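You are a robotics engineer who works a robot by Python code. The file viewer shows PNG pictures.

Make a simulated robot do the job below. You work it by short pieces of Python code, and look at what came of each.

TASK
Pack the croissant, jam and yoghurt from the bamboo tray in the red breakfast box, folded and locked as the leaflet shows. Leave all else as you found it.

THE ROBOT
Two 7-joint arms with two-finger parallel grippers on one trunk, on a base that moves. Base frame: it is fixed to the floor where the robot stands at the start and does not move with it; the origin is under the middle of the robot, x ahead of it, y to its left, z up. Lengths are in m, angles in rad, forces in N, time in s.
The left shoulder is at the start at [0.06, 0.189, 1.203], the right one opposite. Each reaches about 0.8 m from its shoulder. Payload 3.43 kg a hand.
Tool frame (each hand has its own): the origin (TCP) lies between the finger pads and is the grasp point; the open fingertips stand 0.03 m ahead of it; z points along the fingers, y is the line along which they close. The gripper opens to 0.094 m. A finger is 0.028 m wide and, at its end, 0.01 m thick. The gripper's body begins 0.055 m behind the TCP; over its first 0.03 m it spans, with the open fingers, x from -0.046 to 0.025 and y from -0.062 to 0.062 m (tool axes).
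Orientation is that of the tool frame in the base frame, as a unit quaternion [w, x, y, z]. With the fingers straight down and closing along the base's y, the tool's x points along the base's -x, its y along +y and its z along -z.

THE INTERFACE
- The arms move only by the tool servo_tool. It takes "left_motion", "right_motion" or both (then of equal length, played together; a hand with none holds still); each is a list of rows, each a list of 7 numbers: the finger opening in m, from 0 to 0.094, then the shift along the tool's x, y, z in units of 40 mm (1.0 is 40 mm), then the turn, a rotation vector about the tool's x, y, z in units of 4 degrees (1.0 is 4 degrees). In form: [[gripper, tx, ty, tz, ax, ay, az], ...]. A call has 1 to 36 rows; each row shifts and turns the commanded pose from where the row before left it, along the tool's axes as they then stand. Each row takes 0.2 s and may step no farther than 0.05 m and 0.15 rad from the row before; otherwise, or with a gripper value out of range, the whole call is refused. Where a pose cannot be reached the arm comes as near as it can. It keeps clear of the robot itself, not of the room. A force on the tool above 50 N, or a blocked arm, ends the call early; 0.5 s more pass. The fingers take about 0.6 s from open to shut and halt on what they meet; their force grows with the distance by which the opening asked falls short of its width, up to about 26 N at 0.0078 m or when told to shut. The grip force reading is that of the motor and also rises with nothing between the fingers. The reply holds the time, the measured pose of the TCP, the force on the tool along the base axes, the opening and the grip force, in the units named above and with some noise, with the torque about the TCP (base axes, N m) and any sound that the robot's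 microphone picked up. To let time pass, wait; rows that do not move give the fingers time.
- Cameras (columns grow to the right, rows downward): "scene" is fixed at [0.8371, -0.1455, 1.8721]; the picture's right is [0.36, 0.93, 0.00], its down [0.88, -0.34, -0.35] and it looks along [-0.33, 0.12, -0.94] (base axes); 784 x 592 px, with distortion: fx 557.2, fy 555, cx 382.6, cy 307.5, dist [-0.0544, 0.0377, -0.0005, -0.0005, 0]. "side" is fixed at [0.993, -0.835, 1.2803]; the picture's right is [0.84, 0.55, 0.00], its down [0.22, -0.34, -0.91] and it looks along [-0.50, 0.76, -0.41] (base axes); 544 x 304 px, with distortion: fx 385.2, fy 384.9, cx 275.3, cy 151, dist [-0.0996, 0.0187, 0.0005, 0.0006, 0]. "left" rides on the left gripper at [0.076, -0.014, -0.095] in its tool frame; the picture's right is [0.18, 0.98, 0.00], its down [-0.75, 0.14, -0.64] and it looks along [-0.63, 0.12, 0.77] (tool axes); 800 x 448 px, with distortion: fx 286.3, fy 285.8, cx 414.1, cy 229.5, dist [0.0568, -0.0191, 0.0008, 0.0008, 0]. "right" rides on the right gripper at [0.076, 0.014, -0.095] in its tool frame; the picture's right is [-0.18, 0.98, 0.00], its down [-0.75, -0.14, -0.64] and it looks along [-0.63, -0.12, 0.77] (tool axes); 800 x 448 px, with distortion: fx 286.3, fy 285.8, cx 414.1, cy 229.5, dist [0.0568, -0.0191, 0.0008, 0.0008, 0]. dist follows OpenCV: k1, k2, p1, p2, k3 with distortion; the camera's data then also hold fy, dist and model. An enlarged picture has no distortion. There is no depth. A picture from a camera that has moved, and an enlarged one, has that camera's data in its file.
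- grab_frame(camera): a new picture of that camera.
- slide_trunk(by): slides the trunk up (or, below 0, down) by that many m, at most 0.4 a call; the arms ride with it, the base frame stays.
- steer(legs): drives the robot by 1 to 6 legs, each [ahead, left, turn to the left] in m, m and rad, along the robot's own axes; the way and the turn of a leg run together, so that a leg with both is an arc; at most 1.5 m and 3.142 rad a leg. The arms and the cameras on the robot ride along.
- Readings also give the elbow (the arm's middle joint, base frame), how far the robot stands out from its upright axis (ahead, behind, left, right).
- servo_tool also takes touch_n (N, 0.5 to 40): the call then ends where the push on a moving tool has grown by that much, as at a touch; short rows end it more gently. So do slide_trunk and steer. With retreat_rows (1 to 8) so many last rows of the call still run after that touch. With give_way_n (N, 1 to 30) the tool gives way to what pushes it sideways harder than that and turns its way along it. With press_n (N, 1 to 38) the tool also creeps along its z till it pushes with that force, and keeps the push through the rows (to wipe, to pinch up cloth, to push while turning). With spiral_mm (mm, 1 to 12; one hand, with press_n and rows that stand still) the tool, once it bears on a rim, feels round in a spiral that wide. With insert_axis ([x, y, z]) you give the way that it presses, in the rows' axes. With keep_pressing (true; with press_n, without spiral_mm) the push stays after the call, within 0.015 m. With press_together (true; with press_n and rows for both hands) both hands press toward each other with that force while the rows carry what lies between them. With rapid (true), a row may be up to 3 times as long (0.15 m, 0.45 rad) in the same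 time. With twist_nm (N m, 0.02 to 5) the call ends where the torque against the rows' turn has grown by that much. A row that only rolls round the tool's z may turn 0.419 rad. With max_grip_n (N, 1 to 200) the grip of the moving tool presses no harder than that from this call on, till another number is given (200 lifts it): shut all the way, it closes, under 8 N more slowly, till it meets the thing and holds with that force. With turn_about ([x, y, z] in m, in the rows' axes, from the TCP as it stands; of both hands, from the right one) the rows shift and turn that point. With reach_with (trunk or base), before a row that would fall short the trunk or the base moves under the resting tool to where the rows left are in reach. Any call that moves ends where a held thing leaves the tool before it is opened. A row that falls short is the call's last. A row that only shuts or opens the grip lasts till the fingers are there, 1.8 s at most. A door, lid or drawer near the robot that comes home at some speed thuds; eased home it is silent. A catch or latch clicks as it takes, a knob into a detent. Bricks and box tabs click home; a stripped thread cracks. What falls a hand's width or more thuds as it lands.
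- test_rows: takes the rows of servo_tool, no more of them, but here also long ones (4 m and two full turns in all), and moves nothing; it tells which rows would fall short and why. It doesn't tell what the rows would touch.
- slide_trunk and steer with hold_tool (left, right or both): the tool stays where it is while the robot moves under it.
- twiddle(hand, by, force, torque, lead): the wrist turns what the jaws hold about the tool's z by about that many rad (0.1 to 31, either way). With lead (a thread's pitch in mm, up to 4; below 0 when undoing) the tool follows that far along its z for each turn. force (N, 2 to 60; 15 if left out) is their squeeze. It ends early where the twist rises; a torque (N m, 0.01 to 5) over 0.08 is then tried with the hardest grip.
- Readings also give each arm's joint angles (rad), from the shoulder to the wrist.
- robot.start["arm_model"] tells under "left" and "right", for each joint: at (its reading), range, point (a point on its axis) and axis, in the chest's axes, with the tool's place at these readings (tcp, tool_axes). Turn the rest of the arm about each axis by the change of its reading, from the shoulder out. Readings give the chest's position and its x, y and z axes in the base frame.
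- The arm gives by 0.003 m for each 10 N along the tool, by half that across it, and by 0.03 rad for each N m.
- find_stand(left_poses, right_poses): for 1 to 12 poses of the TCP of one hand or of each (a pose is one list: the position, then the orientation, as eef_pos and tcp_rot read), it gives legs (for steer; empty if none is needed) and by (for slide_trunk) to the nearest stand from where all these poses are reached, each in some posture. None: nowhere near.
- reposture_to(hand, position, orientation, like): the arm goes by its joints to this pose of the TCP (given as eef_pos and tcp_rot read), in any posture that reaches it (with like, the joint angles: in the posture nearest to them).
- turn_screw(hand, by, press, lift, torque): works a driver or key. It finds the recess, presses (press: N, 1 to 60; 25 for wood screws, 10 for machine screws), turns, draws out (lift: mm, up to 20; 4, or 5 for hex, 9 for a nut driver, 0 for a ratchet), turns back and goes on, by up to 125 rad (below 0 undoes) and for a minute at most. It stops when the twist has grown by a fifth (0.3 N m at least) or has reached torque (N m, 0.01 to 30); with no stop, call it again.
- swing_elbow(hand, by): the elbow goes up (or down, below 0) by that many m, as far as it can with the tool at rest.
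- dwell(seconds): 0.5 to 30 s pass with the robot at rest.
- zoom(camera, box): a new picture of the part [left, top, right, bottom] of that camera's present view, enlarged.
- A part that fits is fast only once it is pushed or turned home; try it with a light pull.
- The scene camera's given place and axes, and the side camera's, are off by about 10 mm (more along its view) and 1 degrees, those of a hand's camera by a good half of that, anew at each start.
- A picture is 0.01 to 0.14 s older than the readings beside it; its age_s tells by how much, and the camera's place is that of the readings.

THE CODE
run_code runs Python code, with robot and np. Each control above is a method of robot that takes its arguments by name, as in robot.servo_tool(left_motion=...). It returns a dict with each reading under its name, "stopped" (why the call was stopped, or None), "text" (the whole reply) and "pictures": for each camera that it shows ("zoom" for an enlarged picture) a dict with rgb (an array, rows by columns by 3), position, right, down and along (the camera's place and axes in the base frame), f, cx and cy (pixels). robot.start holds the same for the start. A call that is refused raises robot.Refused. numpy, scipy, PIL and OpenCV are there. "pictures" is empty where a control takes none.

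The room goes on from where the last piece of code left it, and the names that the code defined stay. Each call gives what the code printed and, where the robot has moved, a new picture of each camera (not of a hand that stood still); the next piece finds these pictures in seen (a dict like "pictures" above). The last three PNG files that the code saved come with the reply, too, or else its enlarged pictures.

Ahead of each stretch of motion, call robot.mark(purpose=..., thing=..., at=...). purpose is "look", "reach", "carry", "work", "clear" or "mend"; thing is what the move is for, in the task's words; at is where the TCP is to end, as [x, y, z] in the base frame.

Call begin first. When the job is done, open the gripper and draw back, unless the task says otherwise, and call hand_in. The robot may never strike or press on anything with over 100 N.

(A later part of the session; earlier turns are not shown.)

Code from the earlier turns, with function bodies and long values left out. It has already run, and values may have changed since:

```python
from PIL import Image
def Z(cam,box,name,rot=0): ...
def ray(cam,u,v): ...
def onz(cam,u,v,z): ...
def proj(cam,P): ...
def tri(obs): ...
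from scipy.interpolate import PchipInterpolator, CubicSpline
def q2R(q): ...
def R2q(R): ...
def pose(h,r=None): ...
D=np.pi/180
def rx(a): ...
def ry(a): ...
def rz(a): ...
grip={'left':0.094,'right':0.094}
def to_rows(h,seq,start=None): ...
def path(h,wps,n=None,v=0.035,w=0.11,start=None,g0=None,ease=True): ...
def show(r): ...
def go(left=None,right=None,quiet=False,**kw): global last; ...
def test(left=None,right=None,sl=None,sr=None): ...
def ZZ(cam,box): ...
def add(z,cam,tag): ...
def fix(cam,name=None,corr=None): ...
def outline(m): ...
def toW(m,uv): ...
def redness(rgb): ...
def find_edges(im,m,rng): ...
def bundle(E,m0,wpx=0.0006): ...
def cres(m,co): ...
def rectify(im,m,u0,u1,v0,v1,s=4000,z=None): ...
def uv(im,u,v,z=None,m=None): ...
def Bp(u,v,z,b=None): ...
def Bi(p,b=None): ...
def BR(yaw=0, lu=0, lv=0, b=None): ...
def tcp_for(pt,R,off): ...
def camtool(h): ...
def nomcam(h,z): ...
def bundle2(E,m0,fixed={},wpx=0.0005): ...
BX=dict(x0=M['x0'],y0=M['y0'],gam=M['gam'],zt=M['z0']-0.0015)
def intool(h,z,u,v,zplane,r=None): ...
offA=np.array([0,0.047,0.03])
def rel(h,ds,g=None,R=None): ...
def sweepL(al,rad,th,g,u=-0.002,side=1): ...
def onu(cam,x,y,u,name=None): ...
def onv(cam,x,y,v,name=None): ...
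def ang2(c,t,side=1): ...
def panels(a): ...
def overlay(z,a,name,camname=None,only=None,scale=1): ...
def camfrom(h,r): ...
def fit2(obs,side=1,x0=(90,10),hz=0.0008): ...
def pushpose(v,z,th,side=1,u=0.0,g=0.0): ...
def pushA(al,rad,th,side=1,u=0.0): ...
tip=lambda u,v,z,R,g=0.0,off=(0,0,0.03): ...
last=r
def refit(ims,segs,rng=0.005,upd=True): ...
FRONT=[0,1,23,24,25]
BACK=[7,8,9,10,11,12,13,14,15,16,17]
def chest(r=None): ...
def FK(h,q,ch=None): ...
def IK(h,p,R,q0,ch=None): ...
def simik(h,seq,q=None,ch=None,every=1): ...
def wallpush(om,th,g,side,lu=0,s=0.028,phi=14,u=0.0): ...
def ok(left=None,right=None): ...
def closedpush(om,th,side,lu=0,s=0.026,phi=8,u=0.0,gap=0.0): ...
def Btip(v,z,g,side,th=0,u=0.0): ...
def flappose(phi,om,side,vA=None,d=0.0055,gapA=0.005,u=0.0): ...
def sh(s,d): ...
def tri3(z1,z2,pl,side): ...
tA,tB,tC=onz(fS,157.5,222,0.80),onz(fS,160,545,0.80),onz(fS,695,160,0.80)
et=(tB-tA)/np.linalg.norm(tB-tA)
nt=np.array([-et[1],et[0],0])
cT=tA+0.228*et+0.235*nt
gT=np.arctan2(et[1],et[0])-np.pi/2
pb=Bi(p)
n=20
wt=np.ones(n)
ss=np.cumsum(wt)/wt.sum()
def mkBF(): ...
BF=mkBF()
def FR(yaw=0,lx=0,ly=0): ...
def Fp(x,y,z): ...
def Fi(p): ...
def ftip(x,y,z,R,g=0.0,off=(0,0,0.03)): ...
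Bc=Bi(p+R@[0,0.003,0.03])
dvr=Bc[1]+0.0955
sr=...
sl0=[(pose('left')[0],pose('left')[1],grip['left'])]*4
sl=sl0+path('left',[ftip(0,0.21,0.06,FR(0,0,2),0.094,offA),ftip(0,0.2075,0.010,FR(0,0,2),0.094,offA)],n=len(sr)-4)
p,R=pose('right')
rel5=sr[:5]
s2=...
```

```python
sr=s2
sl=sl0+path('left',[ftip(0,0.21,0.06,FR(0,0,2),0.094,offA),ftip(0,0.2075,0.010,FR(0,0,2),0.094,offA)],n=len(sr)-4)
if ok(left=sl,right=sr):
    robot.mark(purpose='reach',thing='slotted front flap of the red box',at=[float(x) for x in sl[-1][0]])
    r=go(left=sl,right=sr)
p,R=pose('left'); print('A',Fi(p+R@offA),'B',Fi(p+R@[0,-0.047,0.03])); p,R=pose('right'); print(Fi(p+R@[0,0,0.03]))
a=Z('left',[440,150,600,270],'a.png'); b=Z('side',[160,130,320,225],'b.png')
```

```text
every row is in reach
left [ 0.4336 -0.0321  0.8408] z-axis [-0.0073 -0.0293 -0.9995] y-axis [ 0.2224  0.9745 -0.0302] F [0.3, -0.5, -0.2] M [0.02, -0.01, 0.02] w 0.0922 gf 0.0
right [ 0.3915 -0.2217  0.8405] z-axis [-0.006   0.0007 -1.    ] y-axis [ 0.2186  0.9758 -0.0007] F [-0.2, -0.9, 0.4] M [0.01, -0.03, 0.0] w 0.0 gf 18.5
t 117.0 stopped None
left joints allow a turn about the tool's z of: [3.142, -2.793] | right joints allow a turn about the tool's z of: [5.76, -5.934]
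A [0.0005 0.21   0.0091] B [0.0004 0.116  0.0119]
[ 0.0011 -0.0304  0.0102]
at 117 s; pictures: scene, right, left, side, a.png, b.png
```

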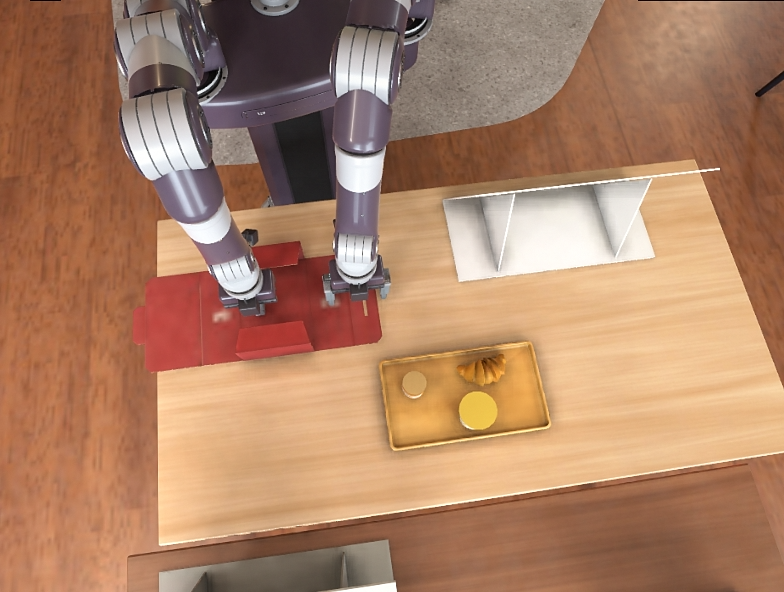

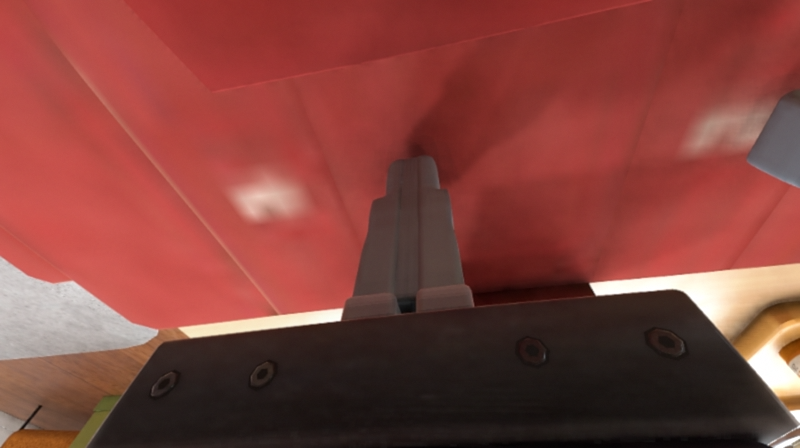

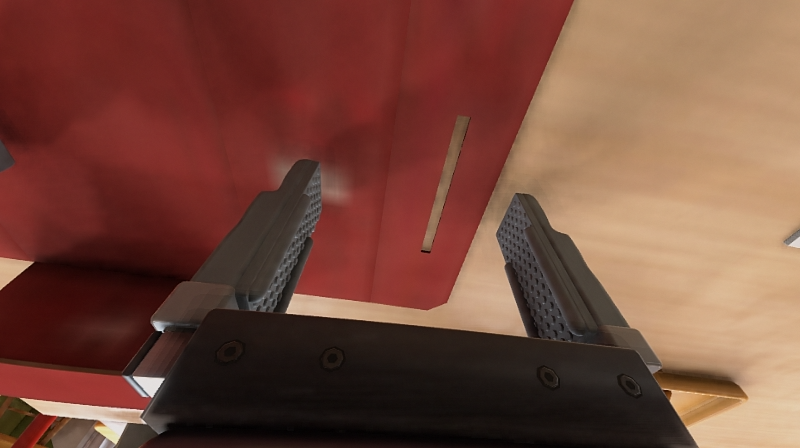

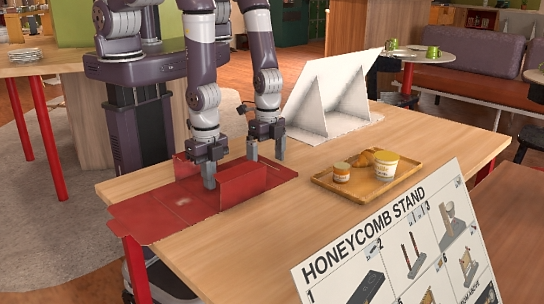

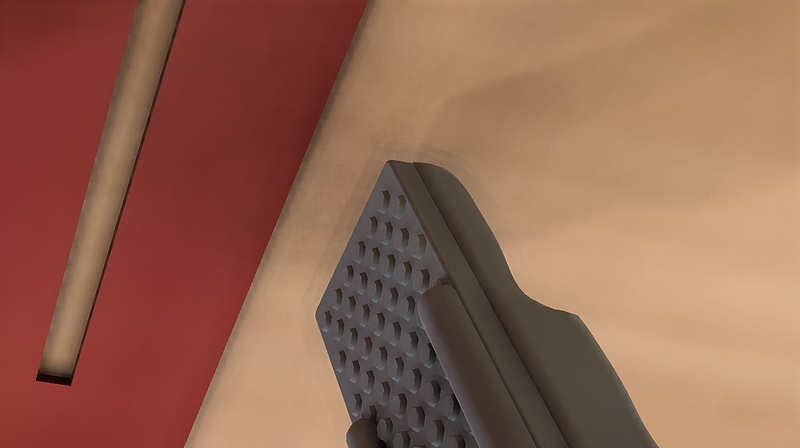

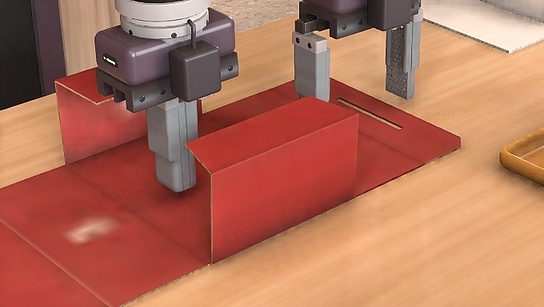

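```python
robot.mark(purpose='work',thing='hold down the base of the red box',at=[float(x) for x in ftip(0,-0.03,0.002,FR())[0]])
p,R=pose('right')
r=go(right=[(p+[0,0,-z],R,0.0) for z in (0.004,0.006,0.0075,0.009,0.0105,0.012,0.0135)],touch_n=3,quiet=True); print(r['stopped'])
r=robot.servo_tool(right_motion=[[0,0,0,0,0,0,0]]*3,press_n=16,keep_pressing=True); last=r
refit([ZZ('scene',[120,235,280,385]),ZZ('scene',[280,240,400,360]),ZZ('side',[100,150,310,268])],FRONT+BACK,rng=0.005); BF=mkBF()
lc=robot.grab_frame(camera='left')['pictures']['left']; a=ZZ('left',[440,150,600,270])
ed=[Fi(intool('left',a,*k,0.8023)) for k in [(372,0),(187,445)]]; print(ed)
ye=np.mean([e[1] for e in ed]); yawe=np.degrees(np.arctan2(ed[1][1]-ed[0][1],ed[1][0]-ed[0][0])); print(ye,yawe)
R1=FR(0,0,2.0)
robot.mark(purpose='reach',thing='edge of the slotted front flap',at=[float(x) for x in ftip(0,ye+0.003,0,R1,0.094,offA)[0]])
r=go(left=[ftip(0,ye+0.003,z,R1,0.094,offA) for z in [0.007,0.005]+list(np.arange(0.0035,-0.005,-0.0008))],touch_n=3)
p,R=pose('left'); print('A',Fi(p+R@offA),'B',Fi(p+R@[0,-0.047,0.03]))
a=Z('left',[440,150,600,270],'a.png')
```

```text
stopped in row 6 (right hand): the force on the tool changed by as much as was asked; the commanded pose now lies on the row's line, as far along as the tool got
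fit [ 0.3967 -0.1923 -1.7992] n [57, 48, 144] rms mm 0.52 shift [ 0.0006 -0.0001] dgam -0.31867479867837734
[array([-0.0324,  0.2025,  0.002 ]), array([0.0503, 0.2028, 0.002 ])]
0.20262493368649165 0.19197799234655905
left [ 0.432  -0.0377  0.8323] z-axis [-0.0074 -0.0293 -0.9995] y-axis [ 0.2284  0.9731 -0.0303] F [-0.4, -0.7, -0.2] M [0.06, 0.01, 0.04] w 0.0921 gf 0.1
right [ 0.3906 -0.2216  0.8324] z-axis [-0.004   0.0004 -1.    ] y-axis [ 0.2225  0.9749 -0.0004] F [-1.4, -0.8, 15.4] M [-0.02, 0.05, 0.02] w 0.0 gf 18.3
t 121.8 stopped stopped in row 9 (left hand): the force on the tool changed by as much as was asked; the commanded pose now lies on the row's line, as far along as the tool got
left joints allow a turn about the tool's z of: [3.142, -2.793] | stopped in row 9 (left hand): the force on the tool changed by as much as was asked; the commanded pose now lies on the row's line, as far along as the tool got
A [-0.0005  0.2047  0.0006] B [-0.0008  0.1107  0.0034]
at 122 s; pictures: scene, right, left, side, a.png
```

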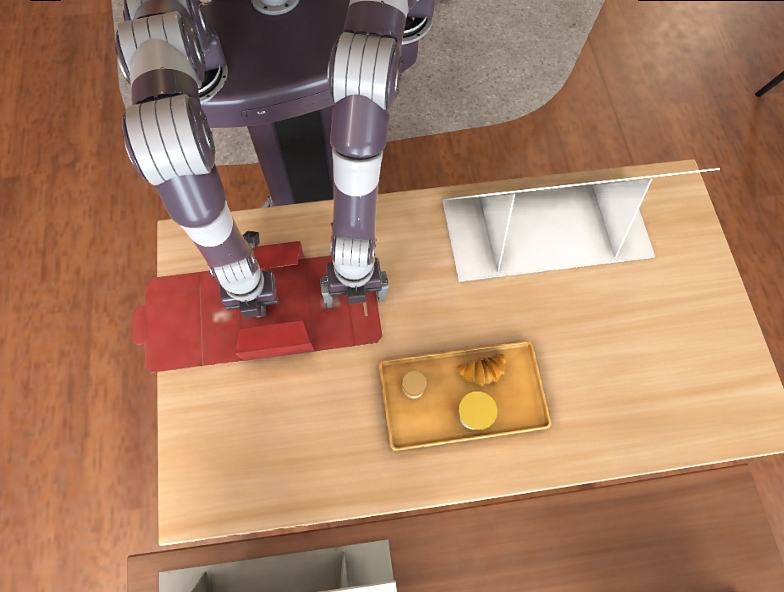

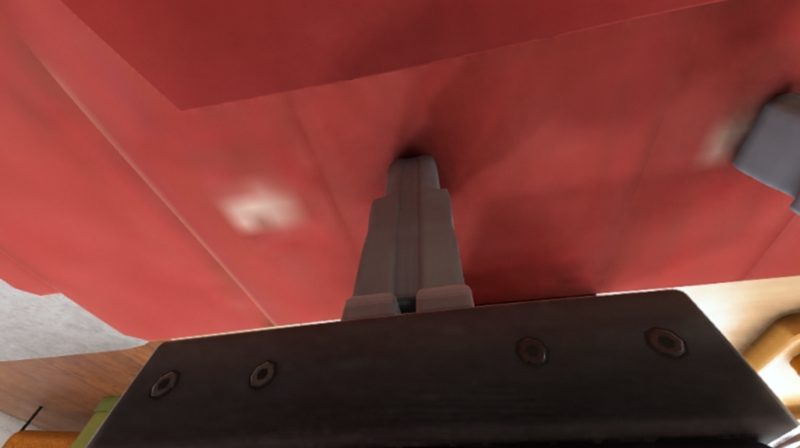

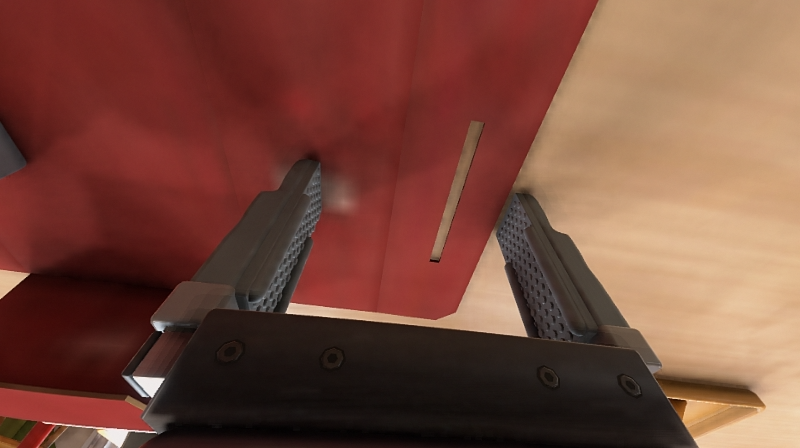

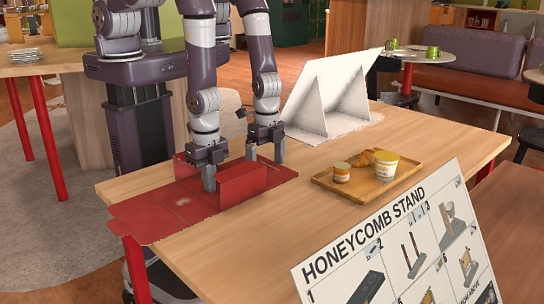

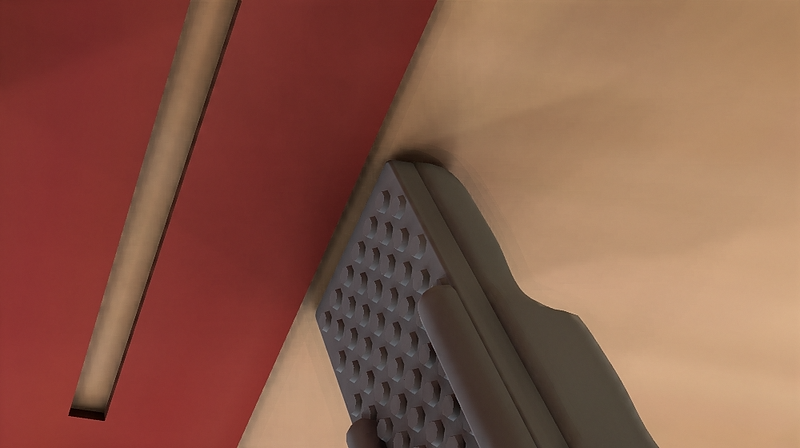

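```python
p,R=pose('left')
robot.mark(purpose='work',thing='fold the slotted front flap',at=[float(x) for x in p+[0,0,0.009]])
r=go(left=[(p+[0,0,-0.0009],R,g) for g in (0.087,0.0795,0.0795,0.0795)])
Fy=(rz(-BF['gam'])@np.array(r['left_contact_force']))[1]; print('Fy',Fy)
c=Z('left',[440,150,600,270],'c.png')
def relF(h,ds,g=None):
    p,R0=pose(h); g=grip[h] if g is None else g
    return [(p+rz(BF['gam'])@np.array(d,float),R0,g) for d in ds]
if Fy>4.5:
    r=go(left=relF('left',[(0,-(0.15*e+e*e/0.09),e) for e in [0.0015,0.004,0.007,0.009]]))
p,R=pose('left'); print('A',Fi(p+R@[0,r['left_width']/2,0.03]))
a=Z('left',[440,150,600,270],'a.png'); b=Z('side',[235,135,315,190],'b.png')
```

```text
left [ 0.4337 -0.0362  0.8308] z-axis [-0.0092 -0.0271 -0.9996] y-axis [ 0.2284  0.9731 -0.0285] F [1.8, 6.5, 1.0] M [0.26, -0.16, 0.01] w 0.0805 gf 3.5
right [ 0.3906 -0.2218  0.8324] z-axis [-0.004   0.0004 -1.    ] y-axis [ 0.2225  0.9749 -0.0004] F [-4.8, -5.9, 16.0] M [-0.2, 0.03, -0.04] w 0.0 gf 18.7
t 123.2 stopped None
left joints allow a turn about the tool's z of: [3.142, -2.793]
Fy 6.738744877894494
left [ 0.4329 -0.0351  0.8398] z-axis [-0.0067 -0.0234 -0.9997] y-axis [ 0.2285  0.9732 -0.0243] F [5.1, 10.6, 1.1] M [0.34, -0.15, -0.02] w 0.0816 gf 5.4
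right [ 0.3907 -0.2219  0.8324] z-axis [-0.006   0.0007 -1.    ] y-axis [ 0.2225  0.9749 -0.0007] F [-5.0, -8.4, 16.1] M [-0.26, 0.09, 0.01] w 0.0 gf 17.7
t 124.3 stopped None
left joints allow a turn about the tool's z of: [3.142, -2.793]
A [-0.0003  0.2014  0.0085]
at 124 s; pictures: scene, left, side, c.png, a.png, b.png
```

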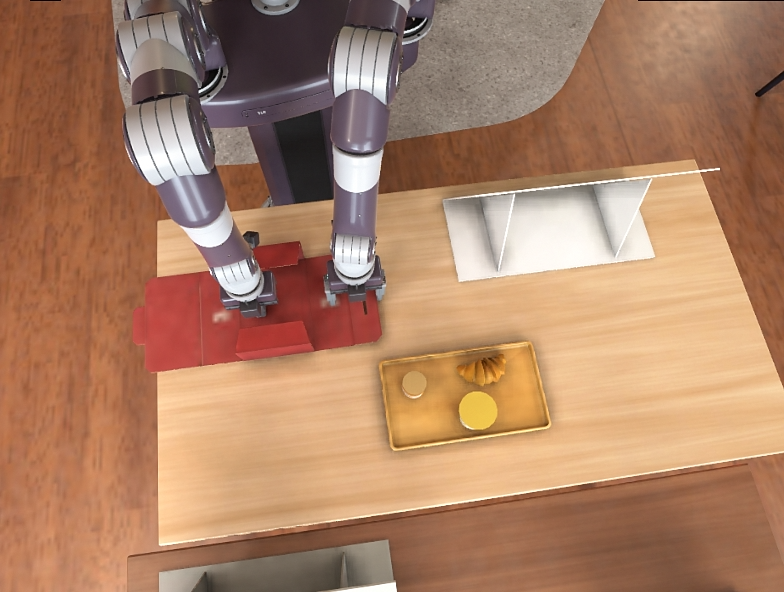

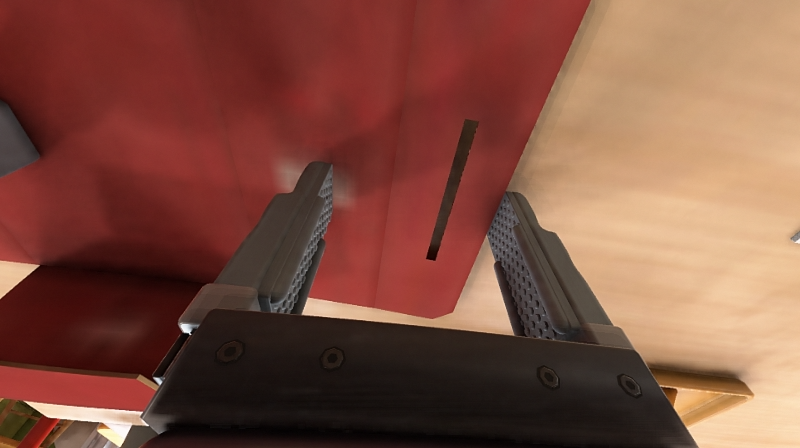

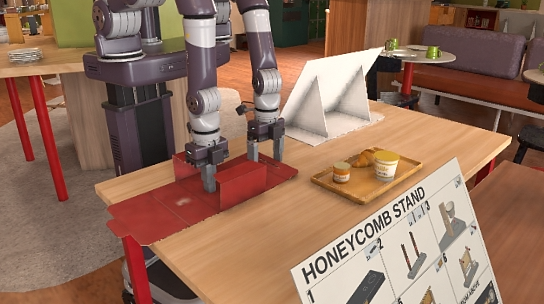

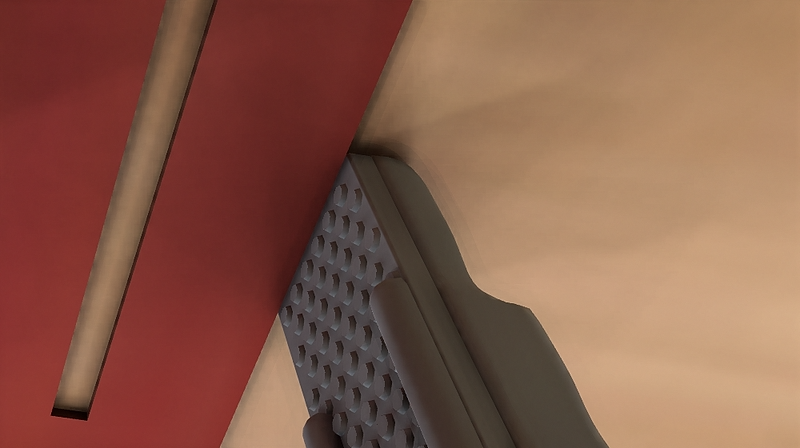

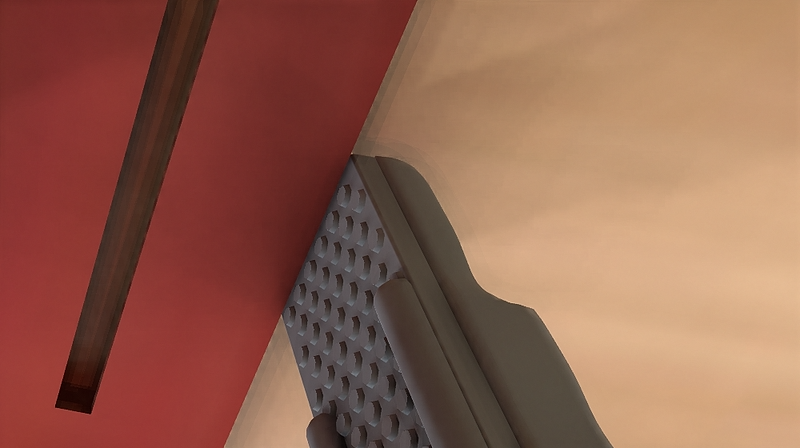

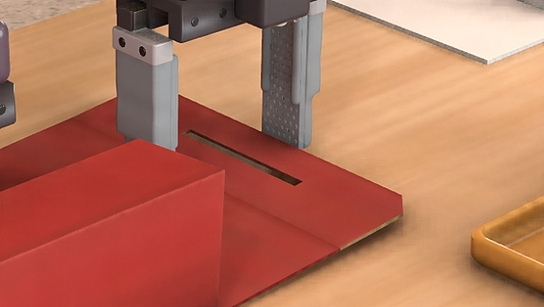

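```python
def onx(cam,px,py,x,name):
    o,d=ray(fix(cam,name),px,py); o2=Fi(o); d2=Fi(o+d)-o2
    return o2+d2*(x-o2[0])/d2[0]
z1=Z('side',[260,160,310,190],'b.png')
z2=Z('scene',[310,300,400,360],'c.png')
Image.fromarray(z1['rgb']).resize((1088,614),Image.BICUBIC).save('b.png')
```

```text
at 124 s; pictures: c.png, b.png
```

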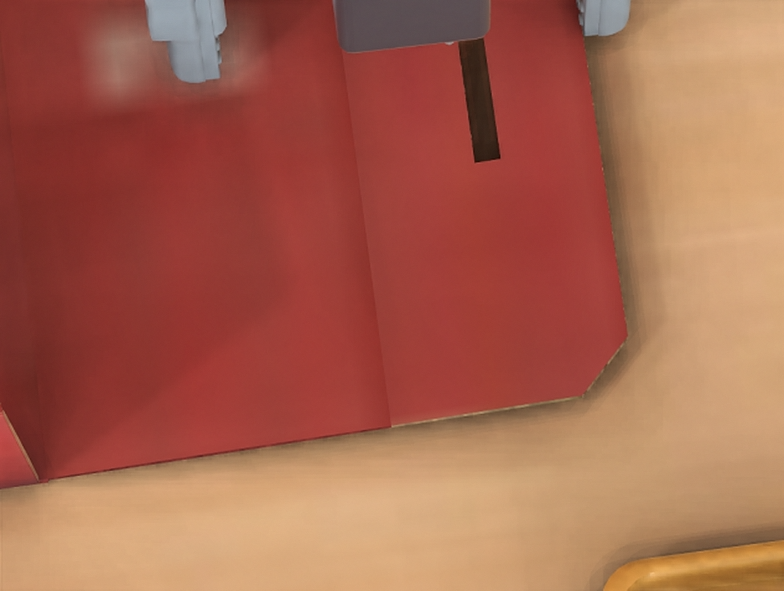

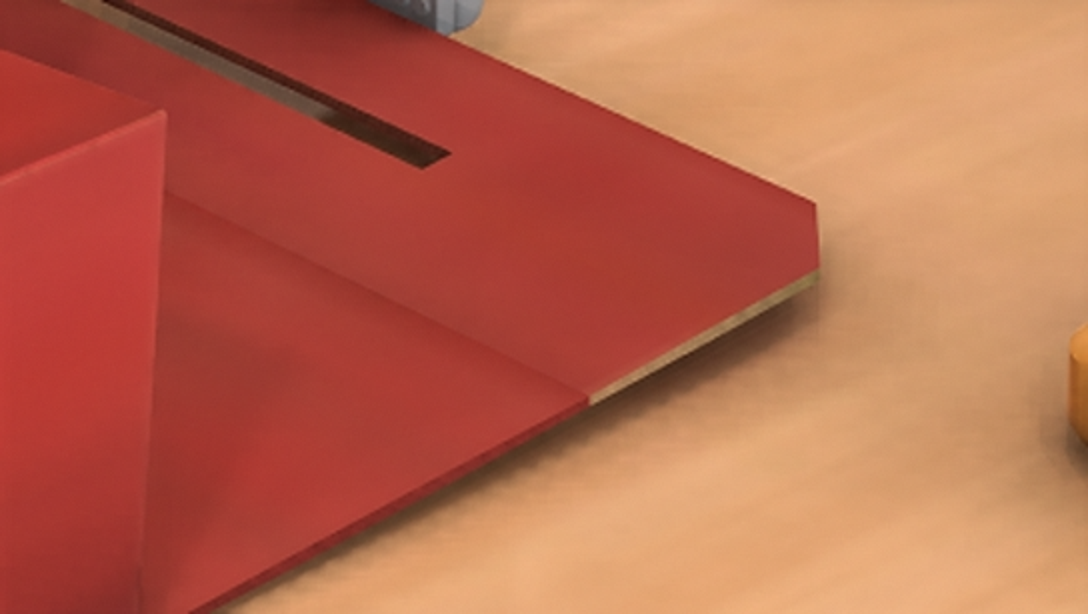

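```python
def t2(z1,z2,a1,b1,a2,b2,sc=2):
    p,e=tri([(fix(z1,'side'),(a1+.5)/sc-.5,(b1+.5)/sc-.5),(fix(z2,'scene'),a2,b2)]); return Fi(p),e
for k in [(588,398,391,425),(820,268,585,393),(816,203,627,336),(451,154,501,158),(425,168,475,162)]: print(t2(z1,z2,*k))
```

```text
(array([0.0997, 0.147 , 0.0049]), [0.0001, 0.0001])
(array([0.0991, 0.1907, 0.008 ]), [0.0001, 0.0001])
(array([0.0878, 0.2017, 0.0095]), [0.0, 0.0])
(array([0.0415, 0.1794, 0.0075]), [0.0001, 0.0001])
(array([0.0419, 0.1736, 0.0076]), [0.0002, 0.0002])
at 124 s; pictures: none, as the robot has not moved
```

```python
def arcA(yc,al,rad,th,g,side=1,dy=0.0,x=0.0,zc=0.001):
    R=FR(0,0,side*th); A=Fp(x,side*(yc+rad*np.cos(al*D)+dy),zc+rad*np.sin(al*D))
    return (tcp_for(A,R,[0,side*g/2,0.03]),R,g)
p,R=pose('left'); A=Fi(p+R@[0,0.0795/2,0.03]); a0=np.arctan2(A[2]-0.001,A[1]-0.147)/D; r0=np.hypot(A[2]-0.001,A[1]-0.147); print(a0,r0)
K=np.array([[a0,r0,1.4,0.0795,0],[20,r0,6,0.0795,0.001],[32,r0,13,0.0795,0.0028],[45,r0-0.0005,19,0.0795,0.0035],[60,0.050,22,0.07,0.0042],[78,0.047,22,0.05,0.0045]])
f=PchipInterpolator(K[:,0],K[:,1:])
sl=[]
for al in [10.5,14,18,23,28,33,39,45,52,59,66,73,78]:
    rad,th,g,dy=f(al); sl.append(arcA(0.147,al,rad,th,g,1,dy))
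if ok(left=sl):
    robot.mark(purpose='work',thing='fold the slotted front flap',at=[float(x) for x in sl[-1][0]])
    r=go(left=sl)
p,R=pose('left'); print('A',Fi(p+R@[0,r['left_width']/2,0.03]))
z1=Z('side',[235,135,315,190],'b.png'); Image.fromarray(z1['rgb']).resize((1088,614),Image.BICUBIC).save('b.png'); z2=Z('scene',[290,280,400,362],'c.png')
```

```text
8.04424394771669 0.0539005368993939
every row is in reach
left [ 0.4311 -0.0522  0.8841] z-axis [-0.0853 -0.3713 -0.9246] y-axis [ 0.2059  0.9013 -0.381 ] F [0.2, 0.6, -0.5] M [0.01, -0.01, 0.02] w 0.0506 gf 0.1
right [ 0.3909 -0.2218  0.8324] z-axis [-0.004   0.0005 -1.    ] y-axis [ 0.2245  0.9745 -0.0005] F [-3.8, -2.5, 16.6] M [-0.11, 0.01, -0.03] w 0.0 gf 18.8
t 127.8 stopped None
left joints allow a turn about the tool's z of: [2.618, -3.665]
A [0.0017 0.1563 0.0464]
at 128 s; pictures: scene, left, side, b.png, c.png
```

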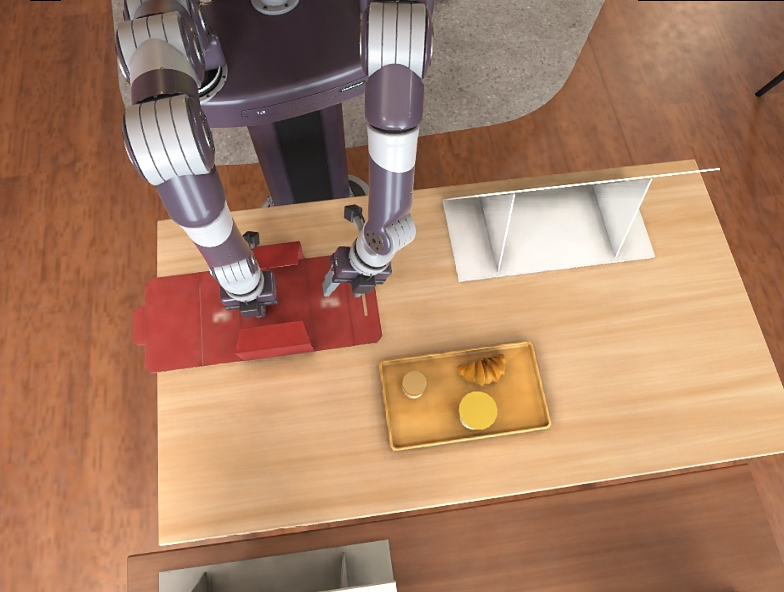

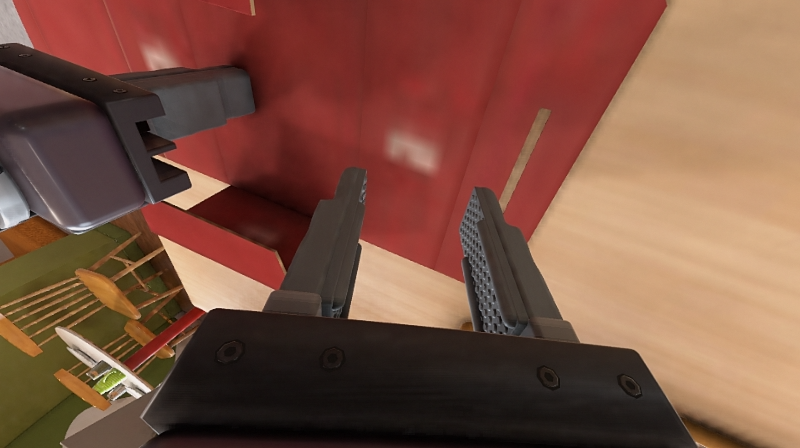

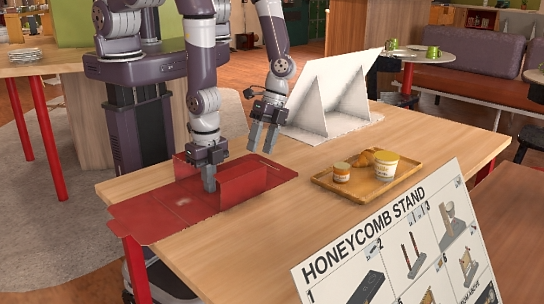

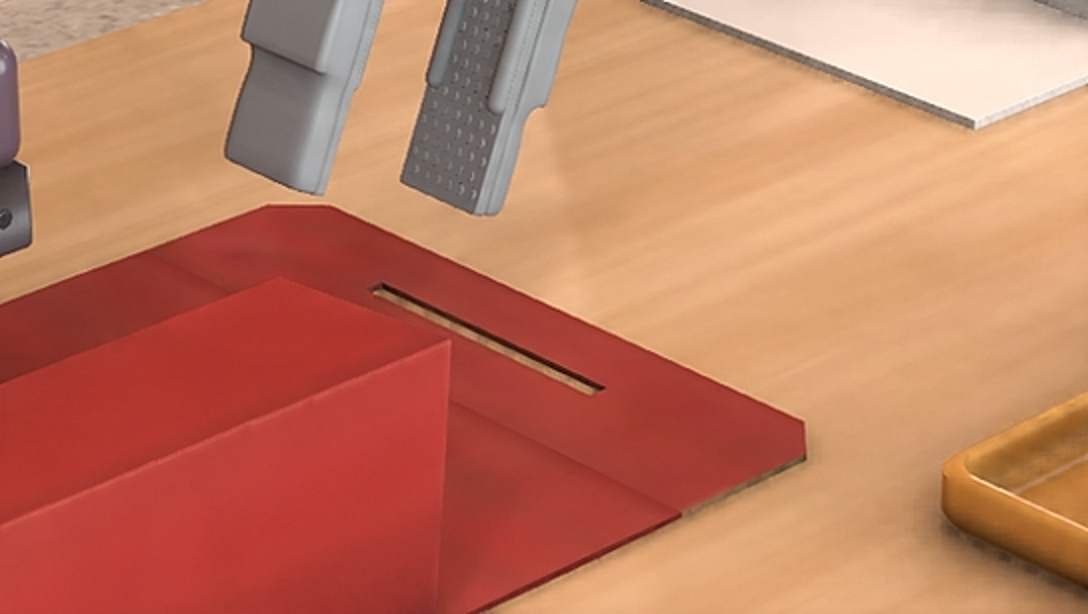

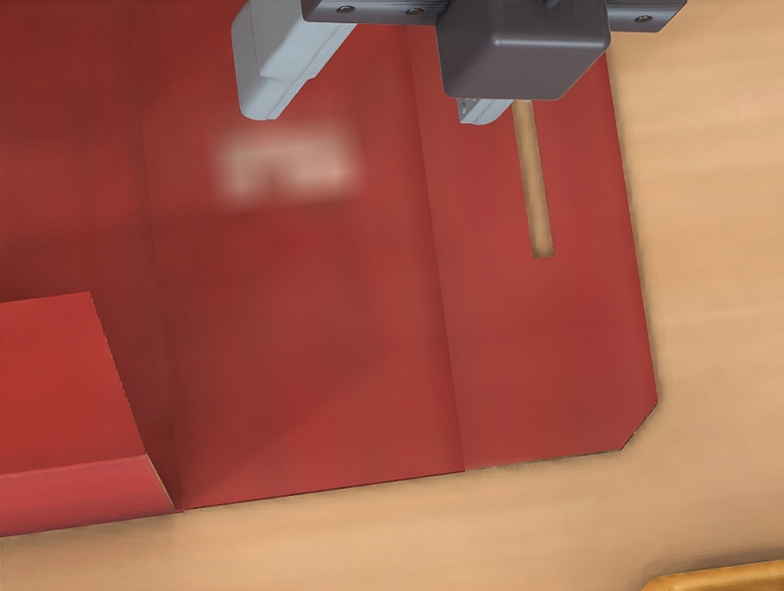

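```python
for k in [(680,513,464,469),(806,455,620,449),(804,421,657,404),(606,388,553,256)]: print(t2(z1,z2,*k))
z3=Z('side',[265,165,305,188],'b.png'); Image.fromarray(z3['rgb']).resize((1088,614),Image.BICUBIC).save('b.png')
```

```text
(array([0.0993, 0.1473, 0.0004]), [0.0, 0.0])
(array([0.0995, 0.1903, 0.0003]), [0.0, 0.0])
(array([0.0882, 0.2019, 0.0011]), [0.0003, 0.0003])
(array([0.0417, 0.1794, 0.0008]), [0.0, 0.0])
at 128 s; pictures: b.png
```

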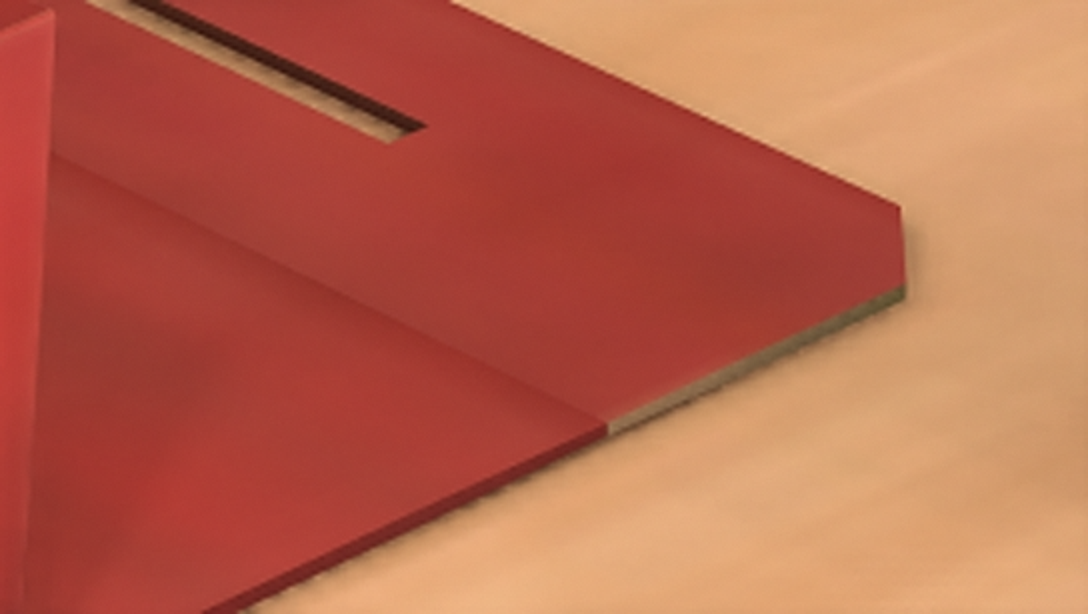

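```python
R1=FR(0,0,1.9)
ye=0.2022
seq=path('left',[ftip(0,0.195,0.035,FR(0,0,8),0.088,offA),ftip(0,ye+0.004,0.018,R1,0.094,offA),ftip(0,ye+0.003,0.007,R1,0.094,offA)],v=0.02)
robot.mark(purpose='mend',thing='edge of the slotted front flap',at=[float(x) for x in ftip(0,ye+0.003,0,R1,0.094,offA)[0]])
r=go(left=seq,quiet=True)
r=go(left=[ftip(0,ye+0.003,z,R1,0.094,offA) for z in [0.005]+list(np.arange(0.0035,-0.005,-0.0008))],touch_n=3)
p,R=pose('left'); print('A',Fi(p+R@[0,r['left_width']/2,0.03]),'B',Fi(p+R@[0,-0.047,0.03]))
a=Z('left',[440,150,600,270],'a.png')
```

```text
left [ 0.4312 -0.0375  0.8329] z-axis [-0.0098 -0.0331 -0.9994] y-axis [ 0.2265  0.9734 -0.0345] F [0.0, 0.6, 1.2] M [0.05, -0.03, 0.06] w 0.0913 gf 0.0
right [ 0.391  -0.2216  0.8324] z-axis [-0.004   0.0005 -1.    ] y-axis [ 0.2245  0.9745 -0.0005] F [-2.2, -3.0, 15.3] M [-0.09, 0.0, -0.03] w 0.0 gf 18.6
t 131.5 stopped stopped in row 8 (left hand): the force on the tool changed by as much as was asked; the commanded pose now lies on the row's line, as far along as the tool got
left joints allow a turn about the tool's z of: [3.142, -2.793] | stopped in row 8 (left hand): the force on the tool changed by as much as was asked; the commanded pose now lies on the row's line, as far along as the tool got
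A [-0.0015  0.2032  0.001 ] B [-0.0015  0.1106  0.0042]
at 132 s; pictures: scene, left, side, a.png
```

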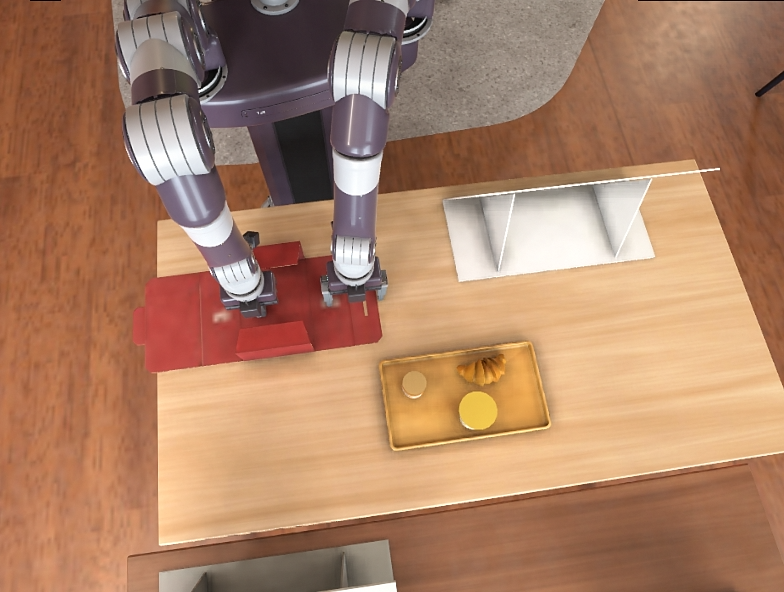

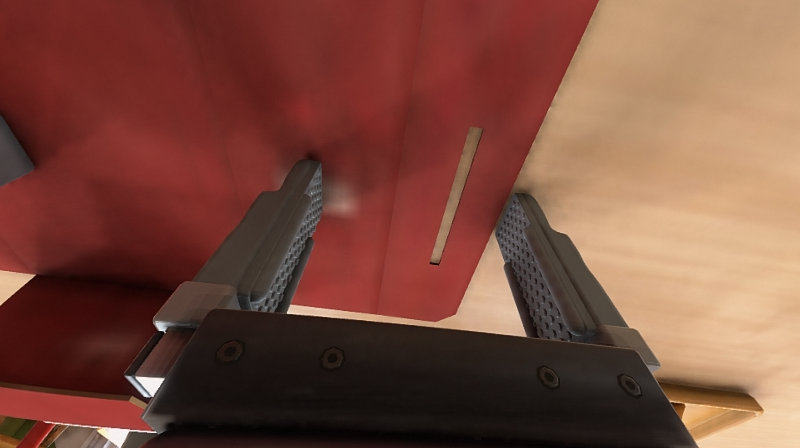

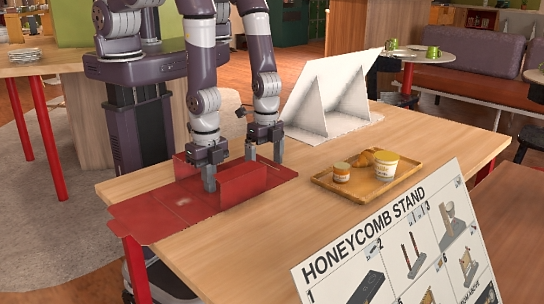

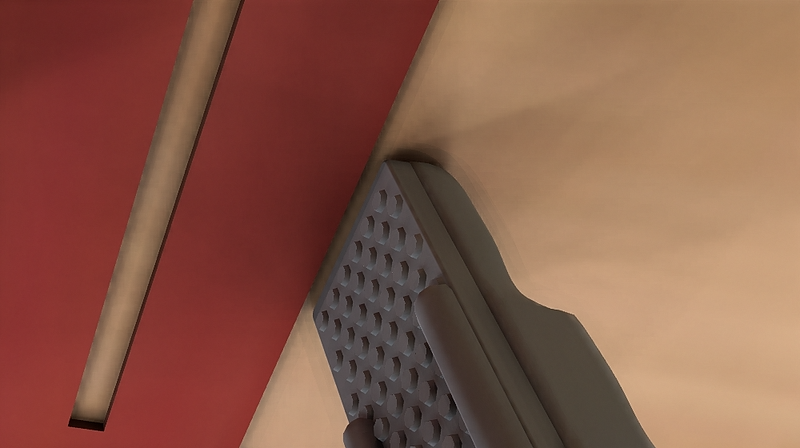

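```python
p,R=pose('left')
robot.mark(purpose='work',thing='fold up the slotted front wall',at=[float(x) for x in Fp(0,0.11,0.135)])
G=0.0806
r=go(left=[(p+[0,0,-0.0012],R,g) for g in (0.087,G,G,G)])
Fy=(rz(-BF['gam'])@np.array(r['left_contact_force']))[1]; print('Fy',Fy)
c=Z('left',[440,150,600,270],'c.png')
if 4<Fy<8:
    p,R=pose('left'); off=np.array([0,G/2,0.03]); A=Fi(p+R@off); r0=A[1]-0.07
    sl=[]
    for al,extra,th in [(1,0.0001,0),(3,0.0003,-1),(6,0.0005,-3),(10,0.0008,-5),(15,0.0012,-7),(21,0.0016,-8),(28,0.002,-8),(35,0.0025,-8),(42,0.003,-8),(48,0.0035,-8),(53,0.004,-8),(56,0.0042,-8)]:
        Rk=rz(BF['gam'])@rx(-th*D)@rz(-BF['gam'])@R; rad=r0-extra
        sl.append((tcp_for(Fp(A[0],0.07+rad*np.cos(al*D),A[2]+rad*np.sin(al*D)),Rk,off),Rk,G))
    if ok(left=sl): r=go(left=sl)
p,R=pose('left'); print('A',Fi(p+R@[0,r['left_width']/2,0.03]))
z1=Z('side',[215,115,315,190],'b.png'); Image.fromarray(z1['rgb']).resize((1088,614),Image.BICUBIC).save('b.png'); a=Z('left',[440,150,600,270],'a.png')
```

```text
left [ 0.4314 -0.0339  0.8314] z-axis [-0.0129 -0.0247 -0.9996] y-axis [ 0.2243  0.9741 -0.0269] F [0.3, 5.2, 3.1] M [0.32, -0.05, 0.09] w 0.0814 gf 2.2
right [ 0.391  -0.2218  0.8324] z-axis [-0.004   0.0005 -1.    ] y-axis [ 0.2245  0.9745 -0.0005] F [-3.3, -6.0, 15.9] M [-0.17, 0.05, -0.02] w 0.0 gf 18.7
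t 132.4 stopped None
left joints allow a turn about the tool's z of: [3.142, -2.793]
Fy 5.132895227494936
every row is in reach
left [ 0.4165 -0.0994  0.9312] z-axis [ 0.0241  0.1058 -0.9941] y-axis [0.2236 0.9686 0.1085] F [0.6, 0.3, -0.1] M [0.04, 0.01, -0.01] w 0.0805 gf 0.1
right [ 0.391  -0.2217  0.8324] z-axis [-0.004   0.0005 -1.    ] y-axis [ 0.2245  0.9745 -0.0005] F [-1.7, -1.8, 16.2] M [-0.06, 0.03, -0.03] w 0.0 gf 18.2
t 135.2 stopped None
left joints allow a turn about the tool's z of: [3.491, -0.873]
A [-0.0018  0.1383  0.1054]
at 135 s; pictures: scene, left, side, c.png, b.png, a.png
```

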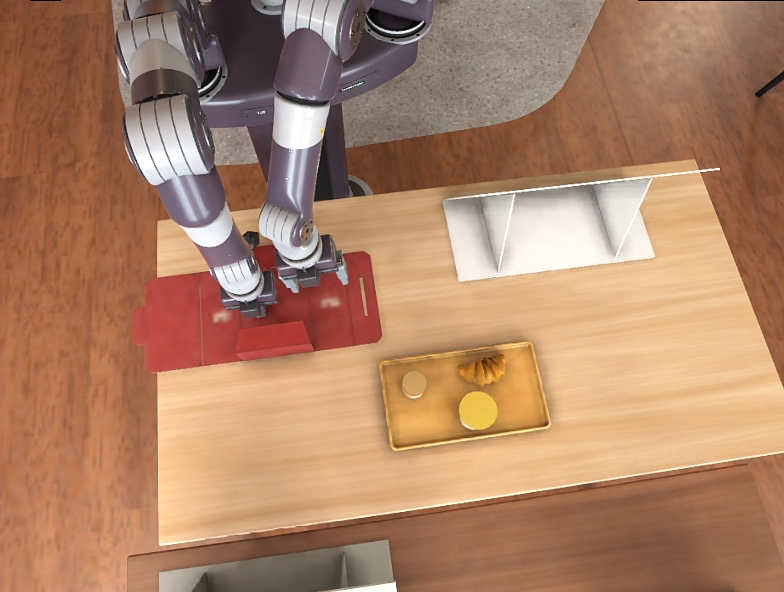

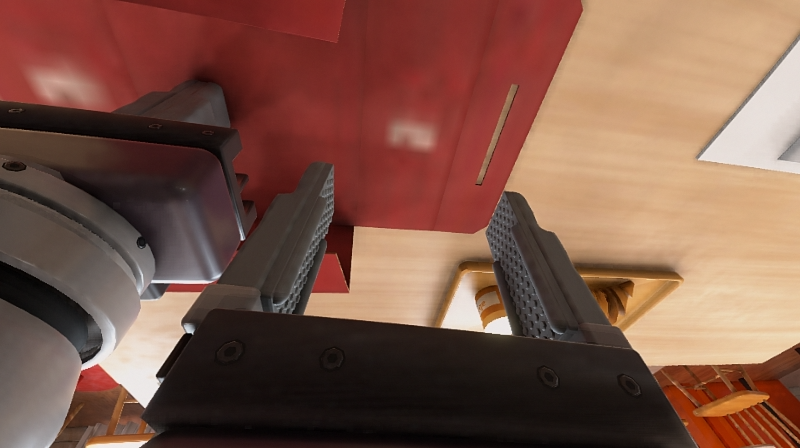

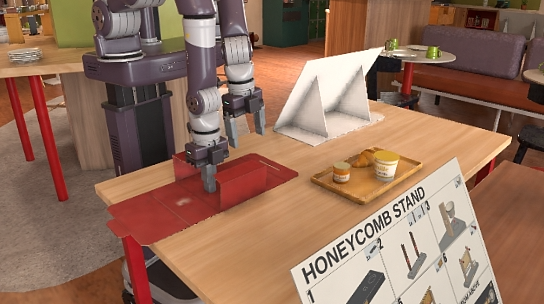

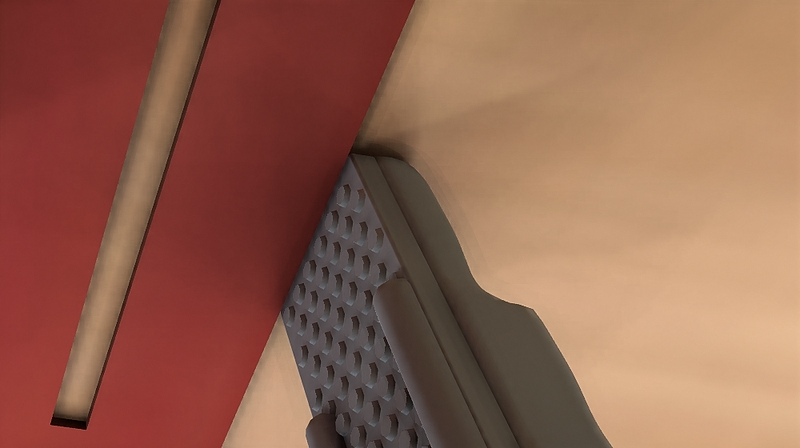

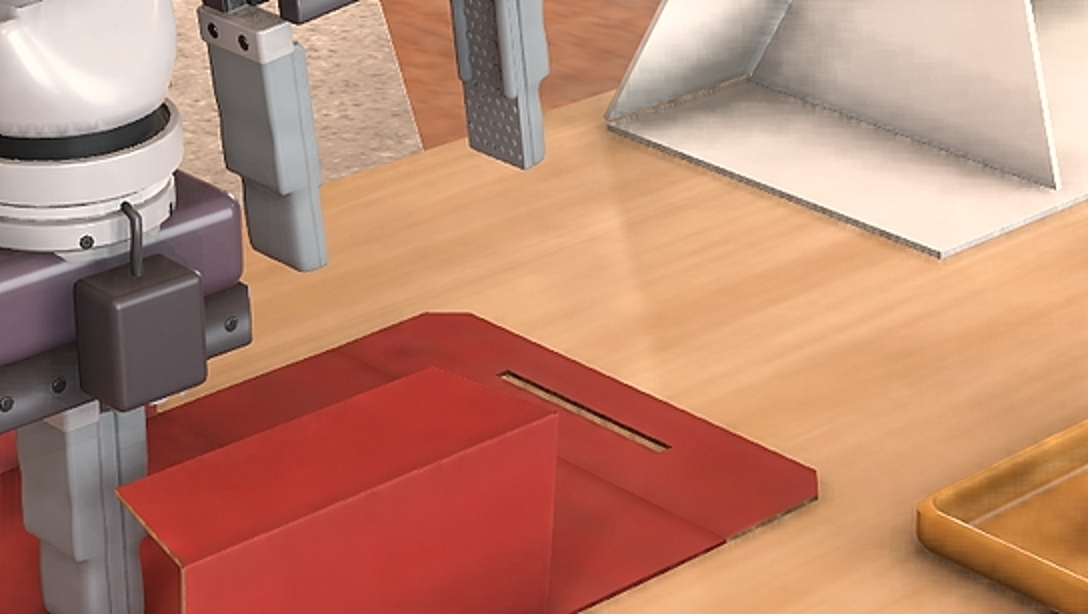

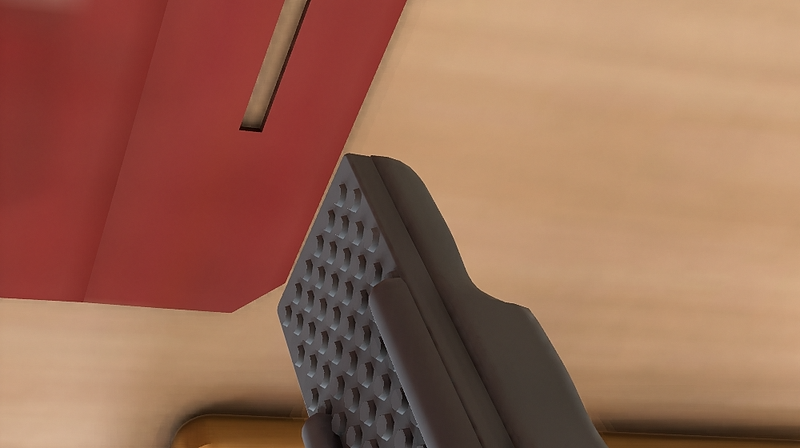

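```python
def bias(seq,d,n=2):
    return [(p+np.array(d)*min(1,(i+1)/n),R,g) for i,(p,R,g) in enumerate(seq)]
refit([ZZ('scene',[120,235,280,385]),ZZ('scene',[280,240,400,360]),ZZ('side',[100,150,310,268])],FRONT+BACK,rng=0.005); BF=mkBF()
z1=ZZ('side',[205,150,285,215]); z2=ZZ('scene',[225,305,325,375])
Image.fromarray(z1['rgb']).resize((1088,614),Image.BICUBIC).save('b.png'); Image.fromarray(z2['rgb']).save('c.png')
sr=path('right',[ftip(0.002,-0.03,0.05,FR(12)),ftip(0.02,-0.025,0.098,FR(45),0.01),ftip(0.07,-0.008,0.102,FR(80),0.06),ftip(0.078,-0.005,0.085,FR(90),0.068),ftip(0.078,-0.005,0.060,FR(90),0.068)],v=0.025,w=0.125)
sr=bias(sr,[0,0,0.005])
def Atip(y,z,th,g,side=1,x=0.0): 
    R=FR(0,0,side*th); return (tcp_for(Fp(x,side*y,z),R,[0,side*g/2,0.03]),R,g)
sl=path('left',[Atip(0.19,0.075,8,0.06),Atip(0.212,0.03,18,0.045),Atip(0.212,0.010,21,0.045)],n=len(sr))
print(sl[-1][0]-0.205*sl[-1][1][:,2]); ok(left=sl,right=sr)
```

```text
fit [ 0.3969 -0.1924 -1.7957] n [58, 60, 152] rms mm 0.55 shift [0.     0.0002] dgam 0.19988864621561211
[0.4583 0.0759 1.0378]
every row is in reach
at 135 s; pictures: scene, side, b.png, c.png
```

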